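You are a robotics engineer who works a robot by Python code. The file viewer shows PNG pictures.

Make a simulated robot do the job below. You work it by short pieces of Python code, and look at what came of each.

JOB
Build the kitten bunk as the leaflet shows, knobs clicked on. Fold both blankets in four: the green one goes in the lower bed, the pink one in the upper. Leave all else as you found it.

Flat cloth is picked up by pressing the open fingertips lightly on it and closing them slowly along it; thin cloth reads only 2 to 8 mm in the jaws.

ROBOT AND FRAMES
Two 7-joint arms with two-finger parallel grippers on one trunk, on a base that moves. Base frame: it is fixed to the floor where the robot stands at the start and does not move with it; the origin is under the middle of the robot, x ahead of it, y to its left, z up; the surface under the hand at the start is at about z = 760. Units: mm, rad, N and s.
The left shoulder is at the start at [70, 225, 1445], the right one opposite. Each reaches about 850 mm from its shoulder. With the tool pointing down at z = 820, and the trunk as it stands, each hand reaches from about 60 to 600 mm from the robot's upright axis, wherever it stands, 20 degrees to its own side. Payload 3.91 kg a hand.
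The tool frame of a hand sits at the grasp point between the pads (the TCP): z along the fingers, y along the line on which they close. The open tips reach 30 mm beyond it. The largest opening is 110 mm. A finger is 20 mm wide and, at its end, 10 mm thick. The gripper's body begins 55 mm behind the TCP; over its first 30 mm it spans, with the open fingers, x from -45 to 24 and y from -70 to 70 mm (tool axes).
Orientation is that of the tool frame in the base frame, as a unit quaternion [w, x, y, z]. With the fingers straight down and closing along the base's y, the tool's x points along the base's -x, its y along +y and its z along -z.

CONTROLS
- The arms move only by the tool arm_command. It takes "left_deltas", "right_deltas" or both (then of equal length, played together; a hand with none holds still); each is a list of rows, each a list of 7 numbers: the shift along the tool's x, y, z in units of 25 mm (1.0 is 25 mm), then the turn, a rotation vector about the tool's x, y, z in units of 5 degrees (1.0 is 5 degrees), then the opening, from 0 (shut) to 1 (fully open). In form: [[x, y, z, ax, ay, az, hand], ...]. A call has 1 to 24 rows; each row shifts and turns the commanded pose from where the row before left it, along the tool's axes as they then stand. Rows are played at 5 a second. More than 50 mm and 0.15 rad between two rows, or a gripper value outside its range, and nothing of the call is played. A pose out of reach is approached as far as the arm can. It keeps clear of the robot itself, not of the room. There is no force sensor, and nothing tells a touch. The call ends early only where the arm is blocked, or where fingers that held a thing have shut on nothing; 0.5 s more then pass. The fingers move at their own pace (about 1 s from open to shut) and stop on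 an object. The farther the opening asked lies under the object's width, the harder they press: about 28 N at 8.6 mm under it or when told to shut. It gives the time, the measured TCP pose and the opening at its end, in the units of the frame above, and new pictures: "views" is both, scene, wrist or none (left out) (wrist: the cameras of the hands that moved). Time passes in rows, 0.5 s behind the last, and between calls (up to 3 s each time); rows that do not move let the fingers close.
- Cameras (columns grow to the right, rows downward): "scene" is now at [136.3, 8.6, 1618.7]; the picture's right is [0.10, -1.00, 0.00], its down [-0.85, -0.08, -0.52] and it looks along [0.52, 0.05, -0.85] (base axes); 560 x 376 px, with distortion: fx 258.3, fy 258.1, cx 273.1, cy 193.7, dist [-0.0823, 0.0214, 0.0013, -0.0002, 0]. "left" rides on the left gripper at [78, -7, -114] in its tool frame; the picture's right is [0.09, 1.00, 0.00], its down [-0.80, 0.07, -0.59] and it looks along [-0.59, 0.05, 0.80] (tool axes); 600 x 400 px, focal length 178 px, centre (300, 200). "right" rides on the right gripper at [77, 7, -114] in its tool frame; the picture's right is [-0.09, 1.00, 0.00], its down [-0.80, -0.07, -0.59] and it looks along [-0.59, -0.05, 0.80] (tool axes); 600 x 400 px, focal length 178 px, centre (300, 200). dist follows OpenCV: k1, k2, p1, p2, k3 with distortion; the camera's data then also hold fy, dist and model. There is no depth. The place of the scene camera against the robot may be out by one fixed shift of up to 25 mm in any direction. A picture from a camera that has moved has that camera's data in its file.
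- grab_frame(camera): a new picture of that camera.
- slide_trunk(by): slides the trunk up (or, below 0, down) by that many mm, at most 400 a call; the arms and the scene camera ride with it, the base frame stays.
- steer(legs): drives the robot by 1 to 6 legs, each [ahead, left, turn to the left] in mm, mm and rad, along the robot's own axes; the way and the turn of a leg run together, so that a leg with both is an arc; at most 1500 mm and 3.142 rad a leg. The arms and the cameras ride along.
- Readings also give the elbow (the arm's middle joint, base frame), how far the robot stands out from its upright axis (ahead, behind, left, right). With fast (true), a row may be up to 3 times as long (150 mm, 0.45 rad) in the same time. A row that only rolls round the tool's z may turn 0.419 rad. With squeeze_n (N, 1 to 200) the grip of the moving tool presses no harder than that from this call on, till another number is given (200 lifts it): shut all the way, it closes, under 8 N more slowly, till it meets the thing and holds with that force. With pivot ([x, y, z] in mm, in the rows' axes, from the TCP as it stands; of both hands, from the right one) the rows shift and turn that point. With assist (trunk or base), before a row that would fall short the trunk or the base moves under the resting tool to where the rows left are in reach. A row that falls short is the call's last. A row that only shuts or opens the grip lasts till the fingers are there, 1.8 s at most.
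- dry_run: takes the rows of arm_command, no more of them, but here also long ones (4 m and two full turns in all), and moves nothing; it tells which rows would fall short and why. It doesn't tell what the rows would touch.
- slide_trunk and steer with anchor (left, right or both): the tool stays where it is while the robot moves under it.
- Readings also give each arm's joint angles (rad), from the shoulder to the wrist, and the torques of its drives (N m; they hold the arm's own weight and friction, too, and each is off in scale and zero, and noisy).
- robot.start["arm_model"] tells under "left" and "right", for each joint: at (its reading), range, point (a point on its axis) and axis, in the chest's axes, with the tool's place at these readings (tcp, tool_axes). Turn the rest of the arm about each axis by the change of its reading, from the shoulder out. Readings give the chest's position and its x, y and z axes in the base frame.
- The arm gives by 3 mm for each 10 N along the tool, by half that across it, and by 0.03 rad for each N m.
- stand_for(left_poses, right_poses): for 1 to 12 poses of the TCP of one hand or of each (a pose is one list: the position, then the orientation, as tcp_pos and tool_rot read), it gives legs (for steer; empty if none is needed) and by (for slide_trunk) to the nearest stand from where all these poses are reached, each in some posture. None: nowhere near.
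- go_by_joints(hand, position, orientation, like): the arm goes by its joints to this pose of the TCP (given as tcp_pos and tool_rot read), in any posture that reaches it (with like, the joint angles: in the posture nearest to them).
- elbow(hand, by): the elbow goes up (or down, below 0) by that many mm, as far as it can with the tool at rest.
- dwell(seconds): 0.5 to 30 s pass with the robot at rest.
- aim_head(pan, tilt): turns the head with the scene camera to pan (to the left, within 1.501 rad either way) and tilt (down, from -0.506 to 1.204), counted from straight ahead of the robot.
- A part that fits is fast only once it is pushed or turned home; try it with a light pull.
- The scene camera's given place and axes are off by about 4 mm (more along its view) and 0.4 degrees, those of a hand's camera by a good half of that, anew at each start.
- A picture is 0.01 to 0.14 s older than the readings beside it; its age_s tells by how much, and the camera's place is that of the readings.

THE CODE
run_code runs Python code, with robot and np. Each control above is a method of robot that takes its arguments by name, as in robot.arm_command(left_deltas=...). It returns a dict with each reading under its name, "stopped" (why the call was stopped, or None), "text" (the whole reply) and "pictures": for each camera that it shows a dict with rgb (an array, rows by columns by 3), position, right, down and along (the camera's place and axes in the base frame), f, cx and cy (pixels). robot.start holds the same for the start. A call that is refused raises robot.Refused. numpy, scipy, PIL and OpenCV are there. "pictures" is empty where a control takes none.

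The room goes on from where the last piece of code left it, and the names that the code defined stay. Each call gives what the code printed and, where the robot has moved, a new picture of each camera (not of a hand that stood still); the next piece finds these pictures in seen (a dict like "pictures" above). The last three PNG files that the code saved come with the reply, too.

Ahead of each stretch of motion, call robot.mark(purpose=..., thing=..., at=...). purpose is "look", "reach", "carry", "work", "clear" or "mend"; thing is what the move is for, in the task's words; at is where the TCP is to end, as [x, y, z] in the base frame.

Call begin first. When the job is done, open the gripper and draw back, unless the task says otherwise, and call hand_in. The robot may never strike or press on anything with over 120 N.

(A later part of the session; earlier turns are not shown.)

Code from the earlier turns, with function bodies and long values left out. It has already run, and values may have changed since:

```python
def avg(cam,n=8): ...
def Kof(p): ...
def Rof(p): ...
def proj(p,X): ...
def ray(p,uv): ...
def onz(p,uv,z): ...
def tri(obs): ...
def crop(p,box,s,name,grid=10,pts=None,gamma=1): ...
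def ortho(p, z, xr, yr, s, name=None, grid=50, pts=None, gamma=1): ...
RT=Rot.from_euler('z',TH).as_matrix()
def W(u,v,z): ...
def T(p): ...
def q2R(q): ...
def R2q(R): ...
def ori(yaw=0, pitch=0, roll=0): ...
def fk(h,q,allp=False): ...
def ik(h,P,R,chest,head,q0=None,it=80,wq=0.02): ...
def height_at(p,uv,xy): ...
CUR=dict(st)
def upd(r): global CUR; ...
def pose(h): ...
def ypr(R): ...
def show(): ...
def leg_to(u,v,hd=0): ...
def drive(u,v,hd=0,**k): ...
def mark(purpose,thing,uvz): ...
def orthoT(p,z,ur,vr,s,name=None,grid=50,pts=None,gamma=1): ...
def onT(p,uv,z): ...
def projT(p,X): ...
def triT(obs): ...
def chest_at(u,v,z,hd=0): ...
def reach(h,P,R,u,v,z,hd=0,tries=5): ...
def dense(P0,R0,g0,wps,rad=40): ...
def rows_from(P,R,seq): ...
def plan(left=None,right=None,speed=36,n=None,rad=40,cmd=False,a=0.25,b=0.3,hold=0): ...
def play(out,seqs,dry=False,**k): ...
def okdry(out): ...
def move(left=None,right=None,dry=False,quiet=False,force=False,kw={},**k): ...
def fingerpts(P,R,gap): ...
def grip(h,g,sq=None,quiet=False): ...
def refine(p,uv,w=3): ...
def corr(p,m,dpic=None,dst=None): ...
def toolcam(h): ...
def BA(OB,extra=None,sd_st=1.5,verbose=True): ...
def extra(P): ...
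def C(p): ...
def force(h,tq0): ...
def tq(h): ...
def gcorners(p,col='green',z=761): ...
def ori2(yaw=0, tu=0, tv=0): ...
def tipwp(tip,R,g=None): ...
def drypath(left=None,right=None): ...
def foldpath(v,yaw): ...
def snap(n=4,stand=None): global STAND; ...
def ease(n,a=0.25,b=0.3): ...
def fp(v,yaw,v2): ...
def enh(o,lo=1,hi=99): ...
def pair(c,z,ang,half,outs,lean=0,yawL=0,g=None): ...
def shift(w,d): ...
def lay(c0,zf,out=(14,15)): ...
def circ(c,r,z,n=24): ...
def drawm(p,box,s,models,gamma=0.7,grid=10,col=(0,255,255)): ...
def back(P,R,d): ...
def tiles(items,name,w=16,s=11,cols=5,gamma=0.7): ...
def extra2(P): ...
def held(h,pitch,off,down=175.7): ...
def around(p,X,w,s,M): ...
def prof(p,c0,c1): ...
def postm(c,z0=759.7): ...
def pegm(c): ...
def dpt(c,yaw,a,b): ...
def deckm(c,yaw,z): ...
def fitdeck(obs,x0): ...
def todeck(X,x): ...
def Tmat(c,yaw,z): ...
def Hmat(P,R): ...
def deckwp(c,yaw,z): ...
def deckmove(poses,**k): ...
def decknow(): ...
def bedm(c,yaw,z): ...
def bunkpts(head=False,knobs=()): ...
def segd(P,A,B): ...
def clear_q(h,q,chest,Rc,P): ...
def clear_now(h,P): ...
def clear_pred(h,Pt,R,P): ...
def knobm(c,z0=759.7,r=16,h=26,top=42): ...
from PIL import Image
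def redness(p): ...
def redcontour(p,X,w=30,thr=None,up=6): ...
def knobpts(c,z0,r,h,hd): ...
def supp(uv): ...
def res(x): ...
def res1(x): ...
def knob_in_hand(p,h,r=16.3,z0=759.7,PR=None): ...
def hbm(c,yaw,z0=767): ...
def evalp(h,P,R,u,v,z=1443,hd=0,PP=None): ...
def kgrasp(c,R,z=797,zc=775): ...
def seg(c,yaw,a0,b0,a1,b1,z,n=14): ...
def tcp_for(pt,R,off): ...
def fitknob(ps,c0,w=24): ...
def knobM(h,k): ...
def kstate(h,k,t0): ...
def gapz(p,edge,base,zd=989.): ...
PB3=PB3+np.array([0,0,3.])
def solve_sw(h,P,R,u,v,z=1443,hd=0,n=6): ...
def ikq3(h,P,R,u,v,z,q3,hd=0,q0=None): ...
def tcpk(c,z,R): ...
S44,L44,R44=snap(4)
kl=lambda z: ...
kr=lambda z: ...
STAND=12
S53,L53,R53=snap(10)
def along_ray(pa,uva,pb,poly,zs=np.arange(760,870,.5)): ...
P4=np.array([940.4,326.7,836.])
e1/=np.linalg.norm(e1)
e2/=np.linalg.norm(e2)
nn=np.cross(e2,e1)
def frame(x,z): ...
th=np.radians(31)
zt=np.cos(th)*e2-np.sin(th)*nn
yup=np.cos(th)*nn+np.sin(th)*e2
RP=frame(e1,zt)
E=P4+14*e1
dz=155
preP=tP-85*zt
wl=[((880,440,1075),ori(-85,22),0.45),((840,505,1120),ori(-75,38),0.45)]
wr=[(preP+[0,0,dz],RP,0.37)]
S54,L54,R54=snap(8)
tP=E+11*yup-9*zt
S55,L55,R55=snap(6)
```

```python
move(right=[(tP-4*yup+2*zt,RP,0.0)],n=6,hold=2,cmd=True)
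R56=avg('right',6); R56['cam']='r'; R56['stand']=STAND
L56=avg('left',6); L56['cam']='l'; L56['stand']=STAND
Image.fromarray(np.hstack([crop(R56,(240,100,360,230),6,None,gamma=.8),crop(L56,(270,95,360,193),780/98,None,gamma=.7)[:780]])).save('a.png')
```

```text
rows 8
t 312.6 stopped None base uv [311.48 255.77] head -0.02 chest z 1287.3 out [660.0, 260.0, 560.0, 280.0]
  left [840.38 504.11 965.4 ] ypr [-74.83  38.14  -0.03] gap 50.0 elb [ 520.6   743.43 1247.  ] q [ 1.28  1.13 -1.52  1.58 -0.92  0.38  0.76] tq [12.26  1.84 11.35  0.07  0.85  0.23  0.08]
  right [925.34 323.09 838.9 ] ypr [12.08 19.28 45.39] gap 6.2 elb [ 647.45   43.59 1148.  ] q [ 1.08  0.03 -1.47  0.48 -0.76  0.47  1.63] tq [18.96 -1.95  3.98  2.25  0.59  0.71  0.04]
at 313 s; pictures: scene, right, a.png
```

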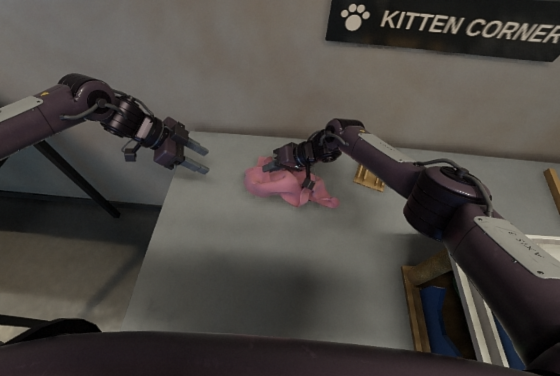

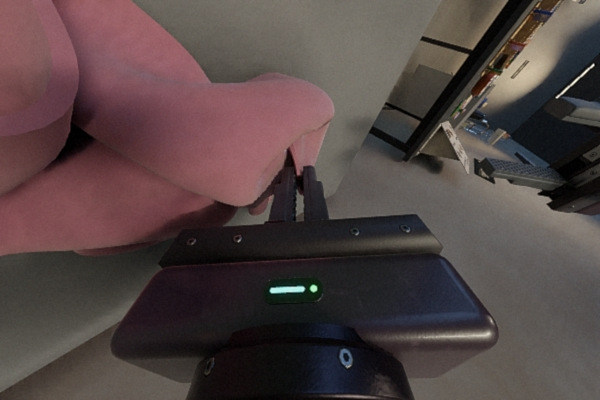

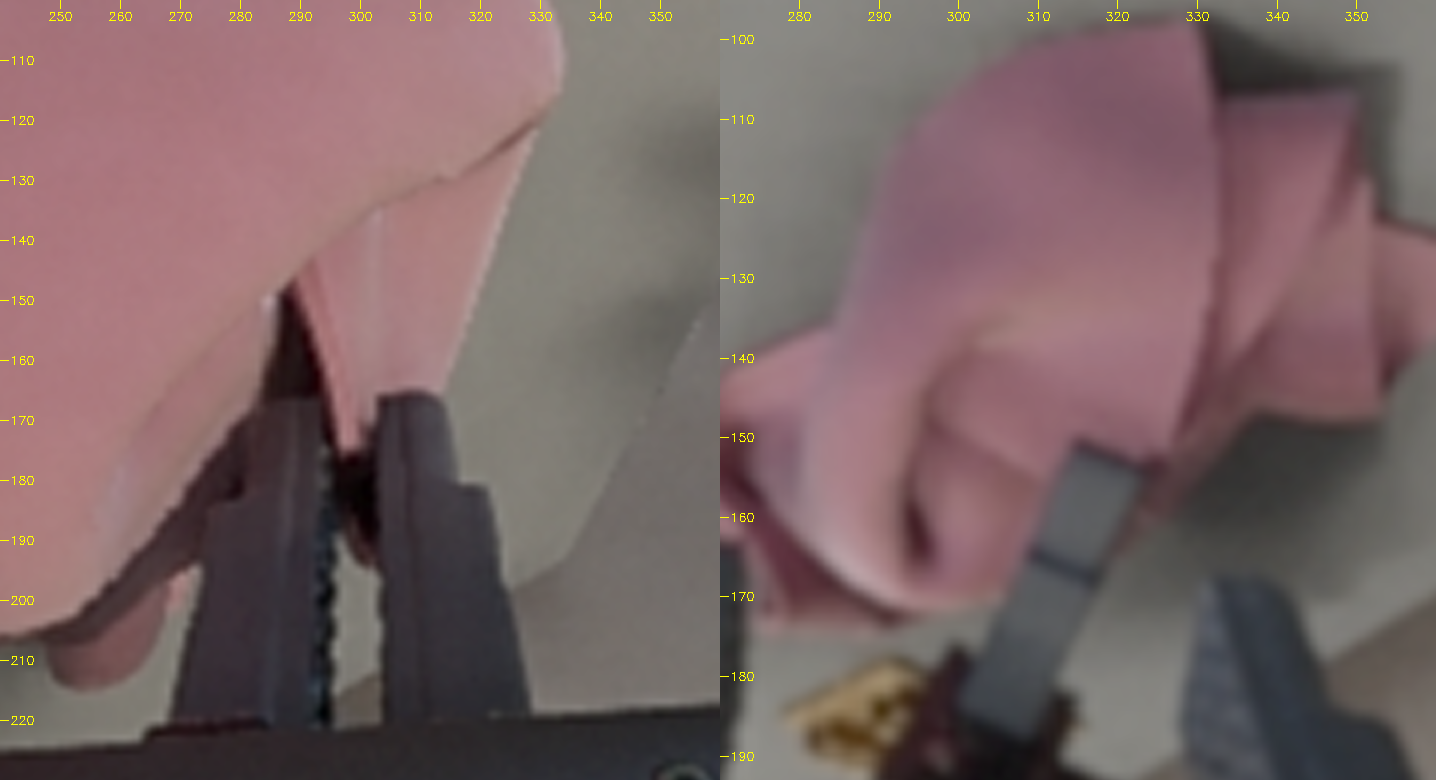

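```python
mark('carry','pink blanket',(800,260,1290))
r=upd(robot.slide_trunk(by=155)); show()
S57,L57,R57=snap(3)
RT1=frame((-.85,.1,-.5),(.35,.75,-.5))
wr=[((880,300,1130),frame((-.9,-.05,-.42),(.22,.75,-.6)),0),((815,245,1295),RT1,0)]
wl=[((790,590,1020),ori(-88,50),0.45)]
move(left=wl,right=wr,speed=26,dry=True)
```

```text
t 315.2 stopped None base uv [311.48 255.77] head -0.02 chest z 1442.3 out [660.0, 260.0, 560.0, 280.0]
  left [ 840.8   504.52 1119.2 ] ypr [-74.83  38.14  -0.03] gap 50.0 elb [ 520.6   743.43 1402.  ] q [ 1.28  1.13 -1.52  1.58 -0.91  0.38  0.76] tq [12.77  1.58 11.67  0.76  0.75  0.23  0.11]
  right [925.91 323.66 993.5 ] ypr [12.12 19.18 45.41] gap 6.2 elb [ 647.93   41.5  1304.  ] q [ 1.09  0.04 -1.5   0.5  -0.74  0.48  1.66] tq [19.84 -1.57  4.17  2.3   0.56  0.62  0.06]
rows 16 every row is in reach
at 316 s; pictures: scene, right, left
```

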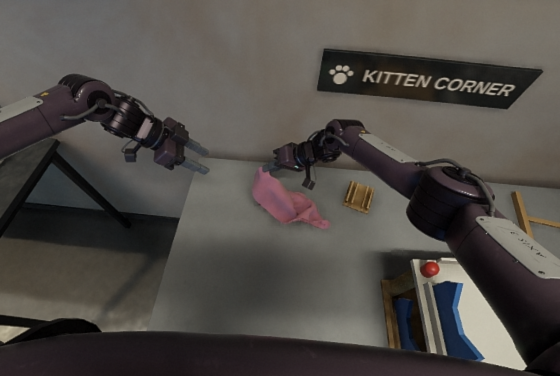

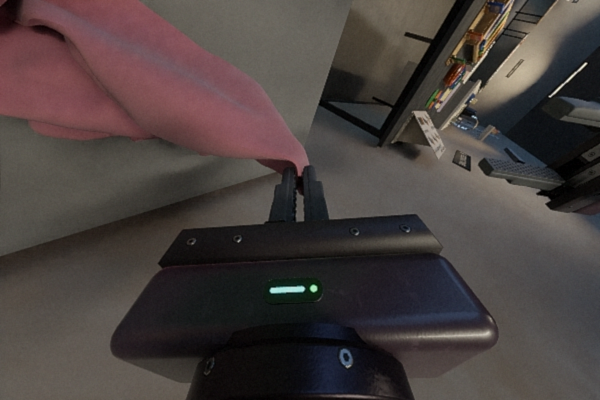

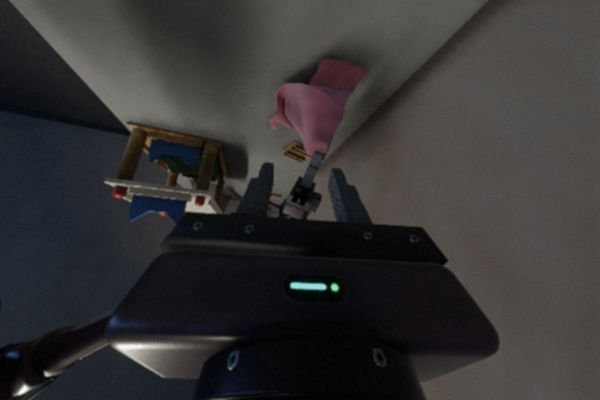

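```python
show()
S57,L57,R57=snap(8)
Image.fromarray(crop(L57,(255,45,385,185),8,None,gamma=.7)).save('a.png')
Image.fromarray(crop(R57,(150,60,350,220),6,None,gamma=.8)).save('b.png')
Image.fromarray(crop(S57,(235,150,345,240),10,None,gamma=.8)).save('c.png')
```

```text
t 315.2 stopped None base uv [311.48 255.77] head -0.02 chest z 1442.3 out [660.0, 260.0, 560.0, 280.0]
  left [ 840.8   504.52 1119.2 ] ypr [-74.83  38.14  -0.03] gap 50.0 elb [ 520.6   743.43 1402.  ] q [ 1.28  1.13 -1.52  1.58 -0.91  0.38  0.76] tq [12.77  1.58 11.67  0.76  0.75  0.23  0.11]
  right [925.91 323.66 993.5 ] ypr [12.12 19.18 45.41] gap 6.2 elb [ 647.93   41.5  1304.  ] q [ 1.09  0.04 -1.5   0.5  -0.74  0.48  1.66] tq [19.84 -1.57  4.17  2.3   0.56  0.62  0.06]
at 317 s; pictures: a.png, b.png, c.png
```

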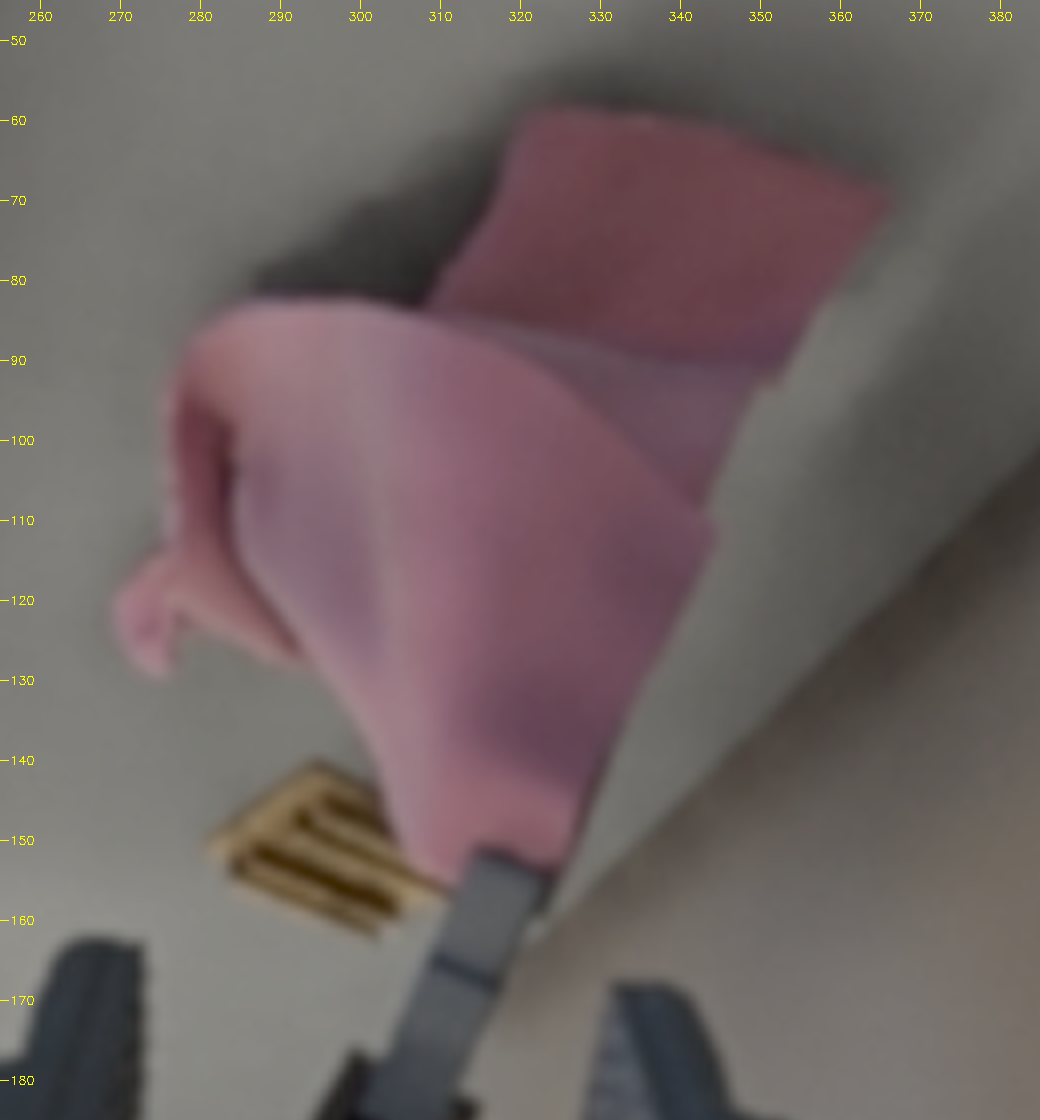

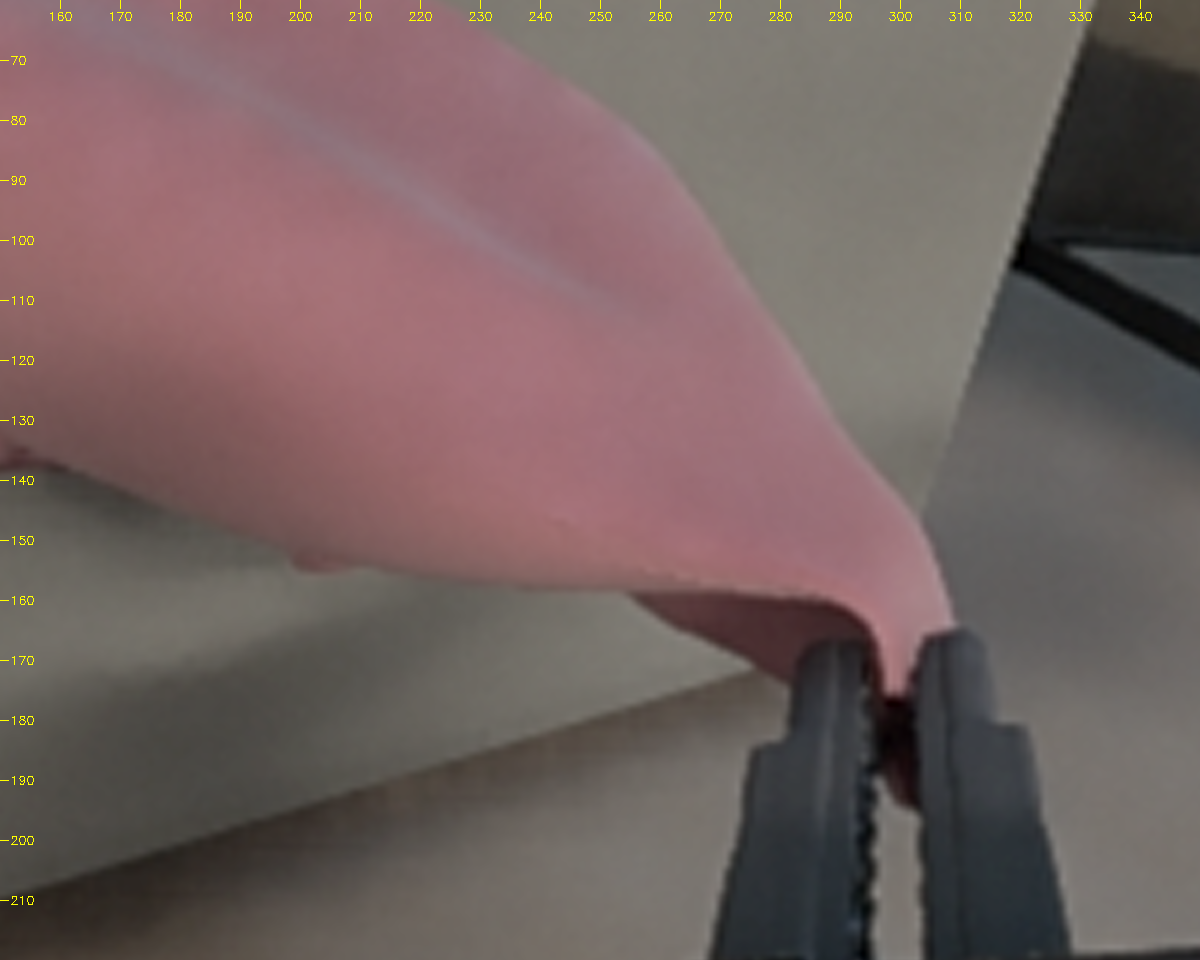

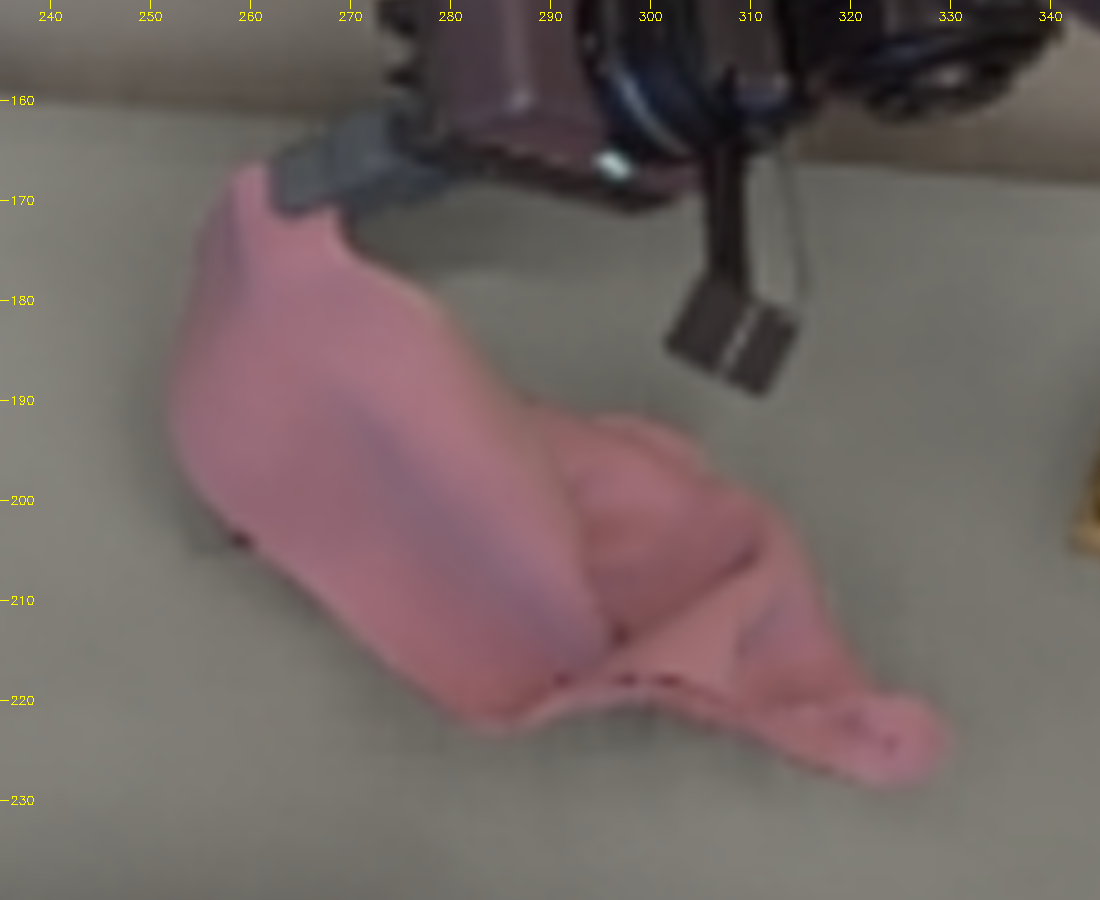

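```python
mark('carry','pink blanket',(815,245,1295))
move(left=wl,right=wr,speed=26)
upd(robot.dwell(seconds=1.0))
S58,L58,R58=snap(6)
print(CUR['right_finger_gap'])
```

```text
rows 16
t 321.0 stopped None base uv [311.48 255.77] head -0.02 chest z 1443.9 out [540.0, 260.0, 540.0, 520.0]
  left [ 790.28  590.15 1020.7 ] ypr [-88.22  49.86  -0.11] gap 50.0 elb [ 528.18  733.11 1372.  ] q [ 1.13  1.06 -1.71  1.13 -0.85  0.88  0.2 ] tq [11.98  3.6   8.34 -1.05  0.26  0.44  0.07]
  right [ 812.72  244.92 1294.8 ] ypr [-4.88 29.55 53.69] gap 6.2 elb [ 561.19 -189.   1345.  ] q [ 1.01  0.87 -0.93  2.06 -0.87 -0.09  2.32] tq [13.27  1.55  7.93  1.73  1.88  0.31  0.04]
6.2
at 324 s; pictures: scene, right, left
```

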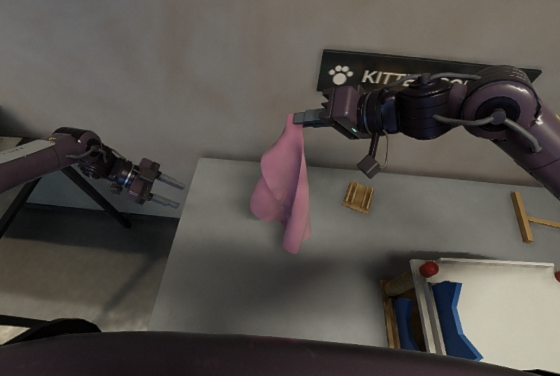

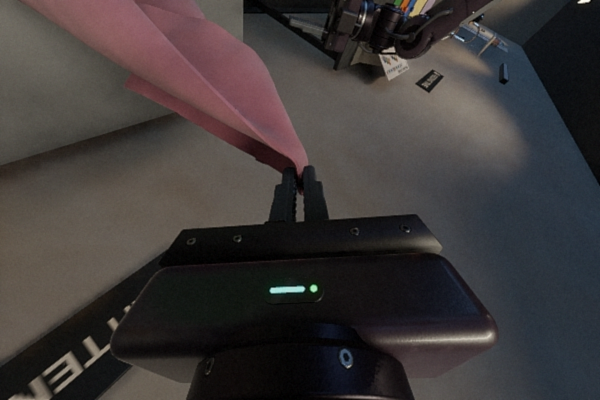

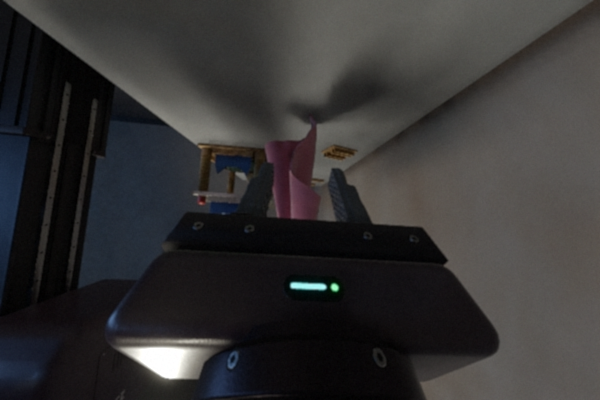

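```python
S58,L58,R58=snap(12)
Image.fromarray(crop(S58,(230,100,340,265),7,None,gamma=.8)).save('a.png')
Image.fromarray(crop(L58,(245,105,345,225),9,None,gamma=.6)).save('b.png')
Image.fromarray(crop(R58,(50,0,330,210),4.5,None,gamma=.7)).save('c.png')
```

```text
at 325 s; pictures: a.png, b.png, c.png
```

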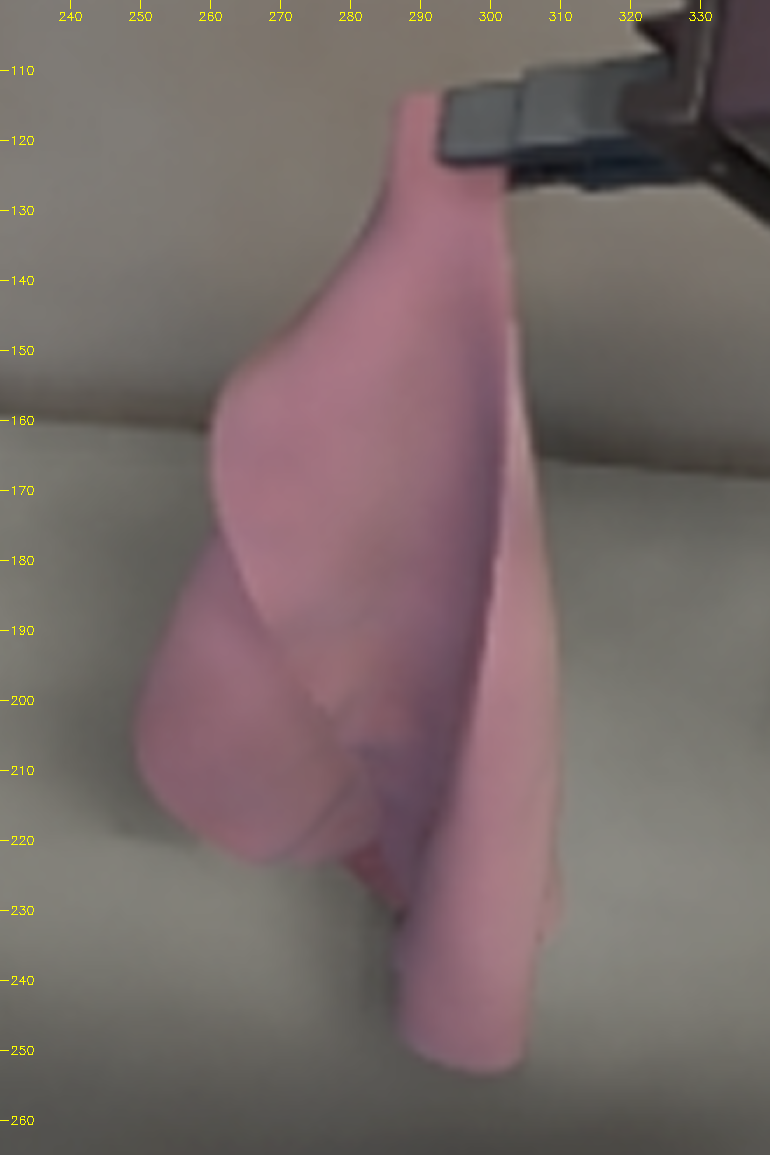

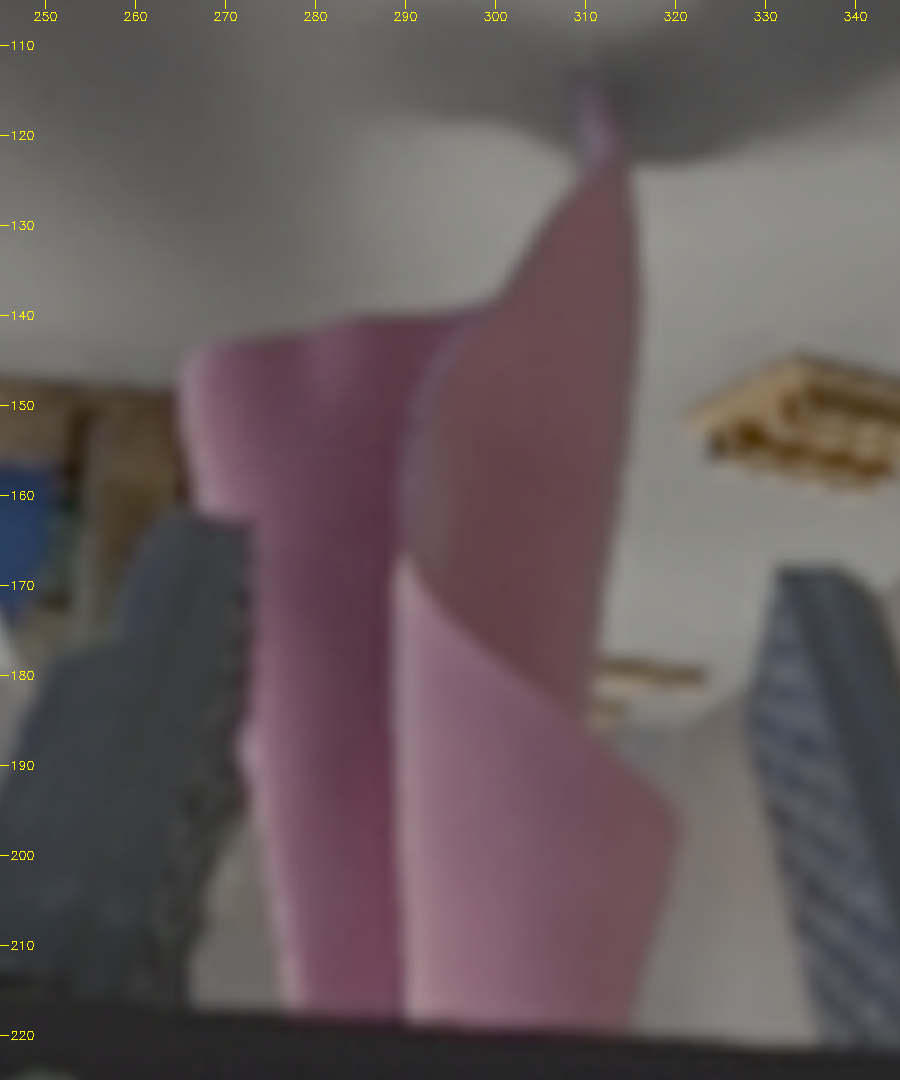

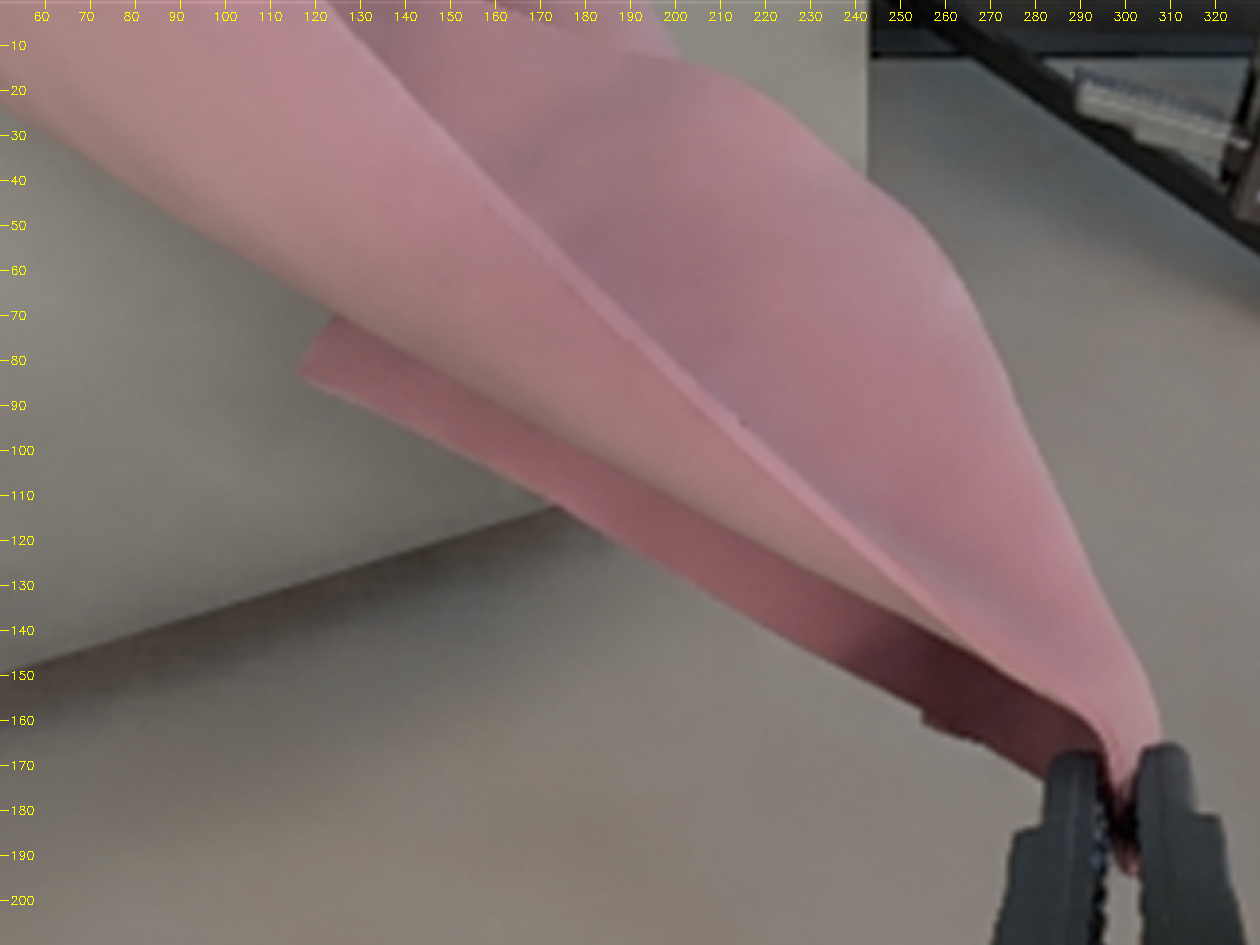

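```python
P,R=pose('right'); pin=T(P+R@np.array([-12,0,10.])); print('pinch corner',pin)
def ray(p,uv):
    q=C(p); a=np.ravel(onT(q,uv,700)); o=T(q['position']); d=a-o; 
    d/=np.linalg.norm(d)
    if (RT@d)@q['along']<0: d=-d
    return o,d
for nm,ob in (('R116-S310',[(R58,(116,82.5)),(S58,(310,231))]),('R116-L321',[(R58,(116,82.5)),(L58,(321,197))]),('R116-L290',[(R58,(116,82.5)),(L58,(290,167))]),('L266-S298',[(L58,(266,144)),(S58,(298,253))]),('L266-S288',[(L58,(266,144)),(S58,(288,248))]),('L310-S250',[(L58,(310,113)),(S58,(250,208))]),('L321-S260',[(L58,(321,197)),(S58,(260,163))]),('L290-S280',[(L58,(290,167)),(S58,(280,208))])):
    X,e=triT([(C(p),uv) for p,uv in ob]); print(nm,X.round(),np.round(e,1).tolist(),'dist',round(np.linalg.norm(X-pin)))
o,d=ray(R58,(116,82.5))
pts=np.array([o+d*t for t in np.arange(250,620,30)]); print(np.c_[pts.round(),np.linalg.norm(pts-pin,axis=1).round(),projT(C(S58),pts).round(),projT(C(L58),pts).round()])
print(np.ravel(onT(C(L58),(310,113),763)),np.ravel(onT(C(L58),(312,122),763)))
```

```text
pinch corner [ 826.51  251.74 1295.56]
Traceback (most recent call last):
  File "code149", line 3, in ray
    q=C(p); a=np.ravel(onT(q,uv,700)); o=T(q['position']); d=a-o;
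  File "code21", line 40, in C
    def C(p): return corr(p,MNT[p['cam']])
                     ~~~~^^^^^^^^^^^^^^^^^
  File "code20", line 33, in corr
    q=dict(p); R=Rof(p).T; pos=np.array(p['position'],float)
                 ~~~^^^
  File "code2", line 17, in Rof
    U,S,V=np.linalg.svd(R); return U@V
          ~~~~~~~~~~~~~^^^
RecursionError: maximum recursion depth exceeded
at 325 s; pictures: none, as the robot has not moved
```

```python
import linecache,re
src=''.join(linecache.getlines('code2'))
m=re.search(r'^def ray\(.*?(?=^\S)',src,re.S|re.M)
exec(m.group(0))
def rayT(p,uv):
    q=C(p); return T(q['position']),T(ray(q,uv)[0])
for nm,ob in (('R116-S310',[(R58,(116,82.5)),(S58,(310,231))]),('R116-L321',[(R58,(116,82.5)),(L58,(321,197))]),('R116-L290',[(R58,(116,82.5)),(L58,(290,167))]),('L266-S298',[(L58,(266,144)),(S58,(298,253))]),('L266-S288',[(L58,(266,144)),(S58,(288,248))]),('L310-S250',[(L58,(310,113)),(S58,(250,208))]),('L321-S260',[(L58,(321,197)),(S58,(260,163))]),('L290-S280',[(L58,(290,167)),(S58,(280,208))])):
    X,e=triT([(C(p),uv) for p,uv in ob]); print(nm,X.round(),np.round(e,1).tolist(),'dist',round(np.linalg.norm(X-pin)))
o,d=rayT(R58,(116,82.5))
pts=np.array([o+d*t for t in np.arange(250,620,30)]); print(np.c_[pts.round(),np.linalg.norm(pts-pin,axis=1).round(),projT(C(S58),pts).round(),projT(C(L58),pts).round()])
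print(np.ravel(onT(C(L58),(310,113),763)),np.ravel(onT(C(L58),(312,122),763)))
```

```text
R116-S310 [ 698.  204. 1203.] [[-105.1, -336.1], [12.9, -30.5]] dist 166
R116-L321 [881. 235. 991.] [[-1.9, -2.3], [0.8, 0.5]] dist 310
R116-L290 [840. 245. 945.] [[-33.5, -60.2], [18.7, 12.7]] dist 350
L266-S298 [713. 220. 848.] [[0.2, 0.1], [-0.1, 0.2]] dist 463
L266-S288 [719. 253. 861.] [[1.0, 0.5], [-0.3, 0.9]] dist 447
L310-S250 [831. 391. 850.] [[8.1, 6.1], [-1.5, 5.7]] dist 467
L321-S260 [ 879.  352. 1019.] [[10.4, 9.2], [0.3, 10.5]] dist 299
L290-S280 [800. 289. 934.] [[5.7, 3.8], [-1.1, 5.6]] dist 364
[[ 820.  211. 1105.  195.  313.  177.  297.  236.]
 [ 834.  217. 1080.  219.  310.  178.  303.  227.]
 [ 849.  222. 1054.  245.  307.  179.  308.  219.]
 [ 863.  228. 1028.  271.  304.  180.  314.  210.]
 [ 878.  233. 1002.  298.  301.  181.  320.  202.]
 [ 892.  239.  977.  326.  299.  181.  326.  193.]
 [ 907.  244.  951.  354.  296.  182.  332.  184.]
 [ 921.  250.  925.  382.  294.  183.  338.  175.]
 [ 936.  255.  900.  411.  292.  183.  345.  166.]
 [ 950.  261.  874.  439.  290.  184.  351.  157.]
 [ 965.  266.  848.  468.  289.  184.  357.  147.]
 [ 979.  272.  823.  497.  287.  185.  364.  138.]
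 [ 994.  277.  797.  527.  286.  185.  370.  128.]]
[829.26 258.33 763.  ] [842.36 211.33 763.  ]
at 325 s; pictures: none, as the robot has not moved
```

```python
RT2=ori(88,55)
wr=[((770,215,1325),RT2,0)]
wl=[((785,540,1060),ori(-90,62),0.45)]
mark('carry','pink blanket',wr[-1][0])
move(left=wl,right=wr,speed=26)
upd(robot.dwell(seconds=1.0))
S59,L59,R59=snap(8)
Image.fromarray(crop(S59,(225,90,365,280),6,None,gamma=.8)).save('a.png')
Image.fromarray(crop(L59,(235,60,365,225),7,None,gamma=.6)).save('b.png')
```

```text
rows 18
t 328.6 stopped None base uv [311.48 255.77] head -0.02 chest z 1443.0 out [530.0, 260.0, 550.0, 540.0]
  left [ 784.43  539.85 1061.  ] ypr [-90.34  61.82   0.3 ] gap 50.0 elb [ 517.11  738.15 1368.  ] q [ 1.07  1.09 -1.59  1.25 -0.82  0.99  0.25] tq [12.1   3.66  8.73 -0.09  0.33  0.56  0.04]
  right [ 769.6   215.08 1325.8 ] ypr [88.13 54.83 -0.15] gap 6.2 elb [ 562.39 -203.81 1394.  ] q [ 1.25  0.95 -1.02  1.99 -1.04  0.39  1.19] tq [14.13  0.89  7.79  0.    1.48  0.43 -0.01]
at 332 s; pictures: scene, right, left, a.png, b.png
```

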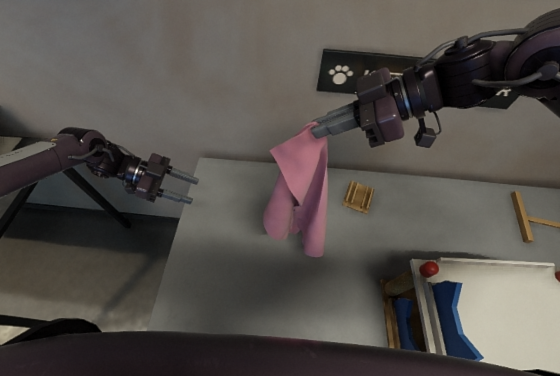

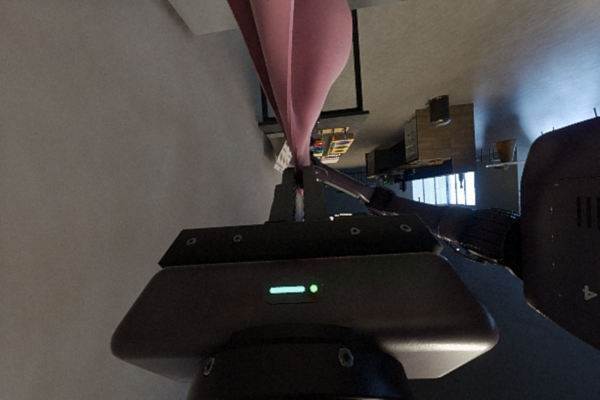

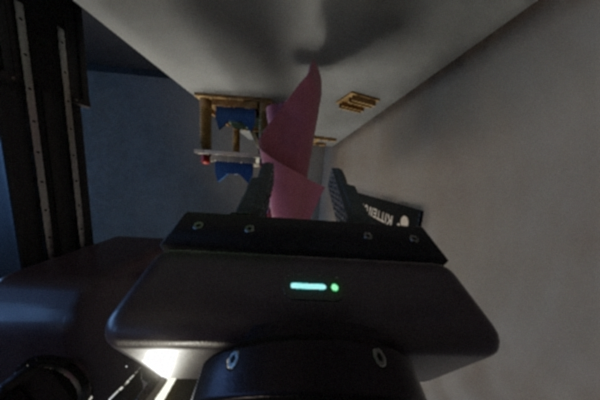

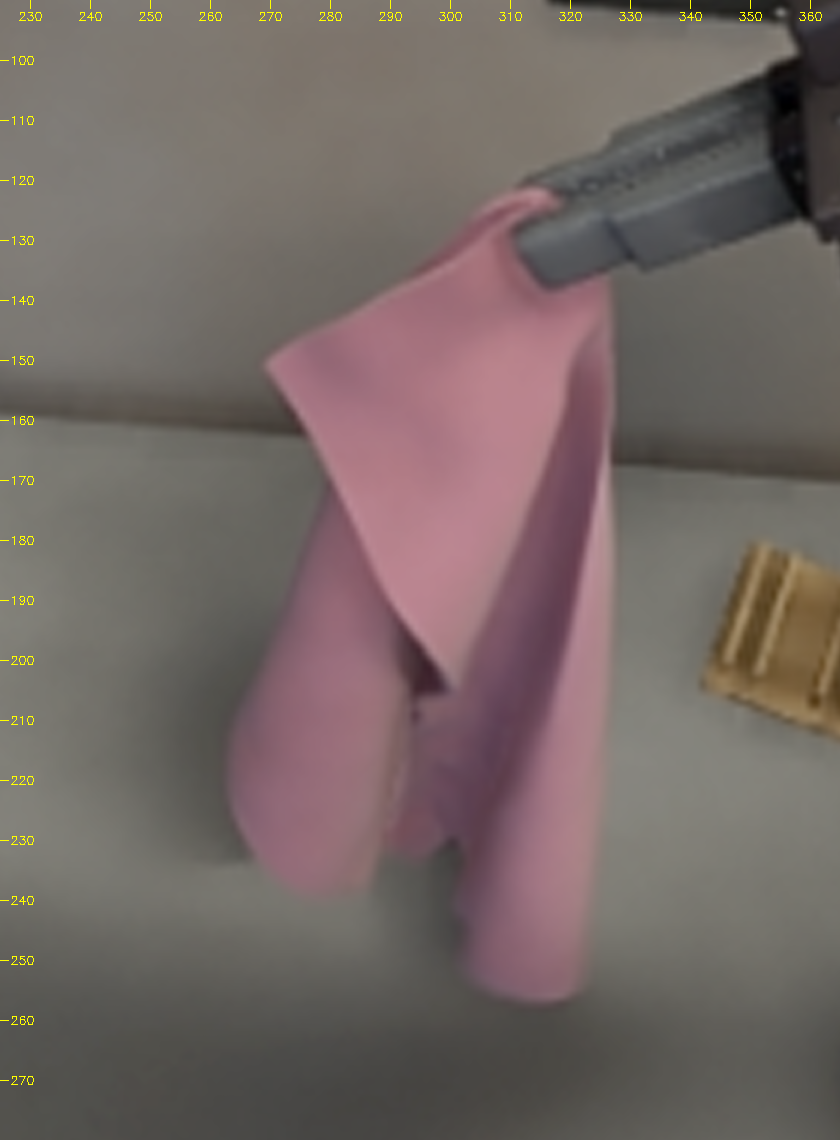

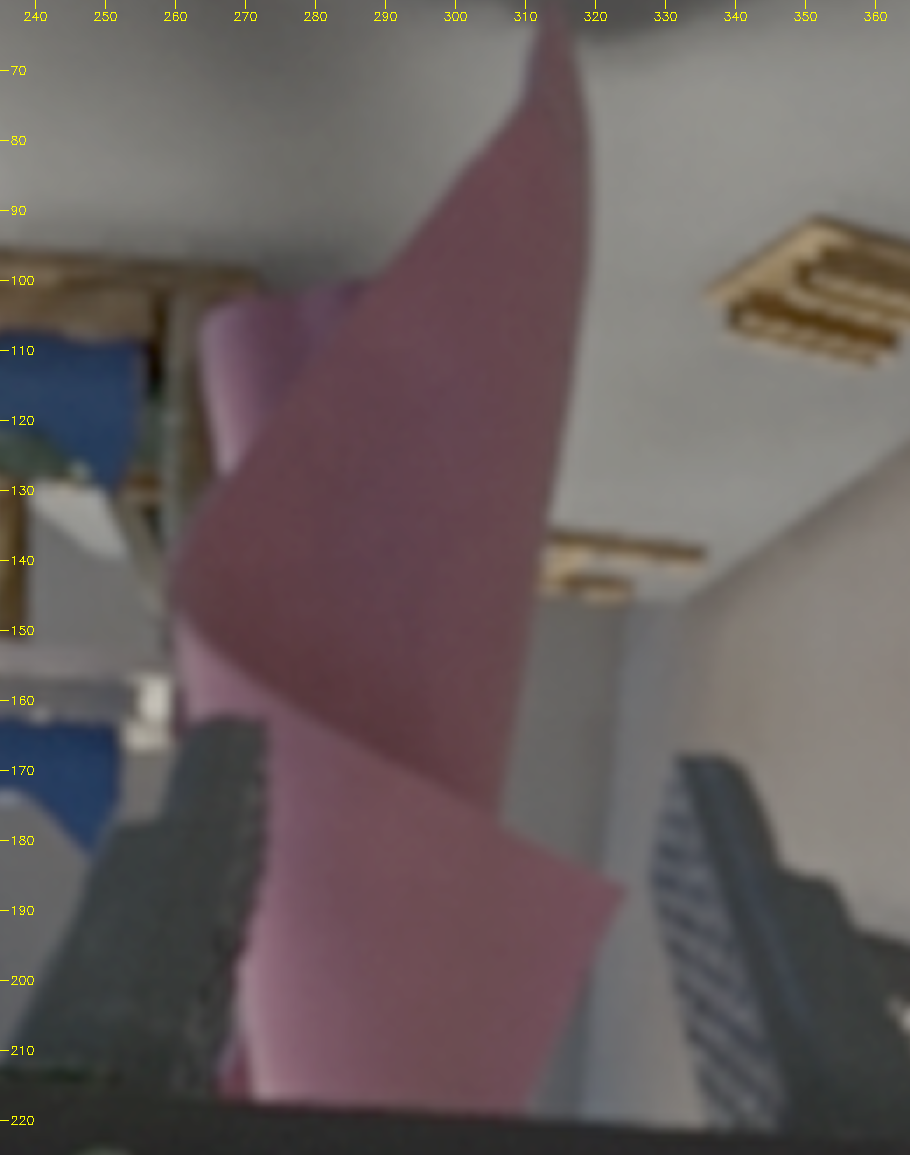

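```python
P,R=pose('right'); pin=T(P+R@np.array([-12,0,10.])); print('pinch corner',pin)
def curve3(pa,uvs,pb,poly,ts=np.arange(150,1100,1.)):
    poly=np.array(poly,float); D=np.vstack([np.linspace(poly[i],poly[i+1],60) for i in range(len(poly)-1)]); out=[]
    for uv in uvs:
        o,d=rayT(pa,uv); X=o+ts[:,None]*d; dd=np.linalg.norm(projT(C(pb),X)[:,None]-D[None],axis=2).min(1); k=np.argmin(dd); out.append(np.r_[X[k],dd[k]])
    return np.array(out)
for nm,ob in (('corner',[(L59,(324.3,187.2)),(S59,(269,151))]),('turn',[(L59,(260,146)),(S59,(300,205))]),('Q',[(L59,(264,106)),(S59,(313,257))])):
    X,e=triT([(C(p),uv) for p,uv in ob]); print(nm,X.round(),np.round(e,1).tolist(),'dist',round(np.linalg.norm(X-pin)))
print(curve3(L59,[(324,187.2),(315,182.5),(305,177),(290,168.5),(275,160),(263,150)],S59,[(269,151),(275,160),(282,175),(290,191),(299,205)]).round(1))
print(curve3(L59,[(324,187.2),(320,195),(315,207),(310,218)],S59,[(269,151),(282,144),(294,137),(304,126)]).round(1))
Image.fromarray(crop(R59,(210,0,380,210),5.5,None,gamma=.7)).save('c.png')
```

```text
pinch corner [ 770.46  230.27 1329.65]
corner [ 866.  321. 1088.] [[10.3, 10.5], [1.1, 11.6]] dist 276
turn [ 739.  245. 1012.] [[17.1, 12.0], [-5.6, 17.2]] dist 320
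Q [693. 178. 877.] [[0.9, 0.5], [-0.3, 0.8]] dist 462
[[ 848.4  290.2 1069.7    0.2]
 [ 829.2  278.6 1061.3    0.2]
 [ 806.9  263.  1051.     0. ]
 [ 770.6  237.2 1033.6    2.7]
 [ 733.8  243.1 1016.6   18.6]
 [ 706.3  253.6  997.    32.1]]
[[ 843.7  315.7 1068.1   23.3]
 [ 837.1  314.9 1084.8   21.6]
 [ 829.1  314.3 1110.8   18. ]
 [ 820.7  313.2 1135.2   14.7]]
at 332 s; pictures: c.png
```

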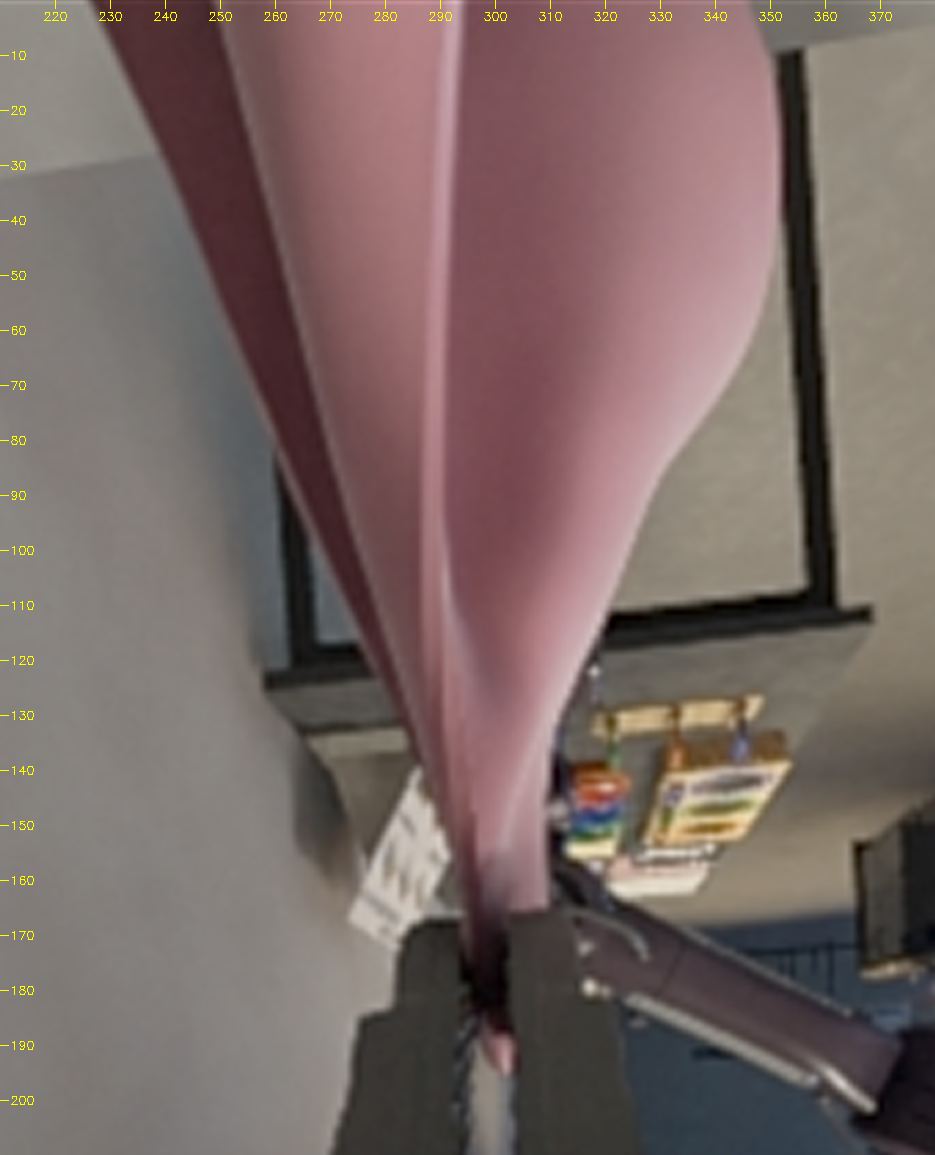

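```python
pin=T(P+R@np.array([-14,0,14.])); print(pin,projT(C(S59),pin))
o,d=rayT(S59,(269,151))
pts=np.array([o+d*t for t in np.arange(380,720,20)]); print(np.c_[pts.round(),np.linalg.norm(pts-pin,axis=1).round(),projT(C(R59),pts).round(),projT(C(L59),pts).round()])
o,d=rayT(L59,(324.3,187.2))
pts=np.array([o+d*t for t in np.arange(380,560,20)]); print(np.c_[pts.round(),np.linalg.norm(pts-pin,axis=1).round(),projT(C(R59),pts).round(),projT(C(S59),pts).round()])
S60=avg('scene',20); S60['cam']='s'; S60['stand']=STAND
Image.fromarray(crop(S60,(255,110,340,215),11,None,gamma=.9)).save('a.png')
```

```text
[ 770.62  234.69 1328.98] [[316.94 120.33]]
[[ 697.  304. 1330.  101.  364.  194.  249.  297.]
 [ 710.  306. 1315.   94.  352.  183.  254.  291.]
 [ 723.  307. 1300.   91.  341.  172.  260.  286.]
 [ 736.  309. 1285.   93.  330.  162.  266.  280.]
 [ 749.  310. 1270.   98.  319.  151.  273.  275.]
 [ 762.  312. 1254.  108.  308.  141.  279.  269.]
 [ 775.  313. 1239.  119.  298.  131.  285.  263.]
 [ 788.  315. 1224.  133.  287.  121.  292.  257.]
 [ 801.  316. 1209.  148.  277.  111.  298.  251.]
 [ 814.  318. 1194.  164.  267.  102.  305.  245.]
 [ 827.  319. 1179.  181.  258.   92.  311.  239.]
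 [ 840.  321. 1164.  199.  248.   83.  318.  233.]
 [ 853.  323. 1149.  217.  239.   74.  325.  226.]
 [ 866.  324. 1133.  235.  229.   65.  332.  220.]
 [ 879.  326. 1118.  254.  220.   57.  340.  213.]
 [ 892.  327. 1103.  272.  212.   48.  347.  207.]
 [ 905.  329. 1088.  291.  203.   40.  354.  200.]]
[[ 846.  305. 1069.  280.  233.    2.  276.  174.]
 [ 850.  285. 1070.  276.  222.  -14.  283.  173.]
 [ 854.  266. 1071.  273.  210.  -34.  291.  172.]
 [ 857.  246. 1072.  271.  194.  -57.  298.  171.]
 [ 861.  227. 1074.  271.  175.  -87.  306.  171.]
 [ 865.  207. 1075.  273.  151. -125.  314.  170.]
 [ 868.  187. 1076.  275.  118. -176.  321.  169.]
 [ 872.  168. 1077.  280.   72. -247.  329.  168.]
 [ 876.  148. 1078.  285.    4. -354.  336.  168.]]
at 332 s; pictures: a.png
```

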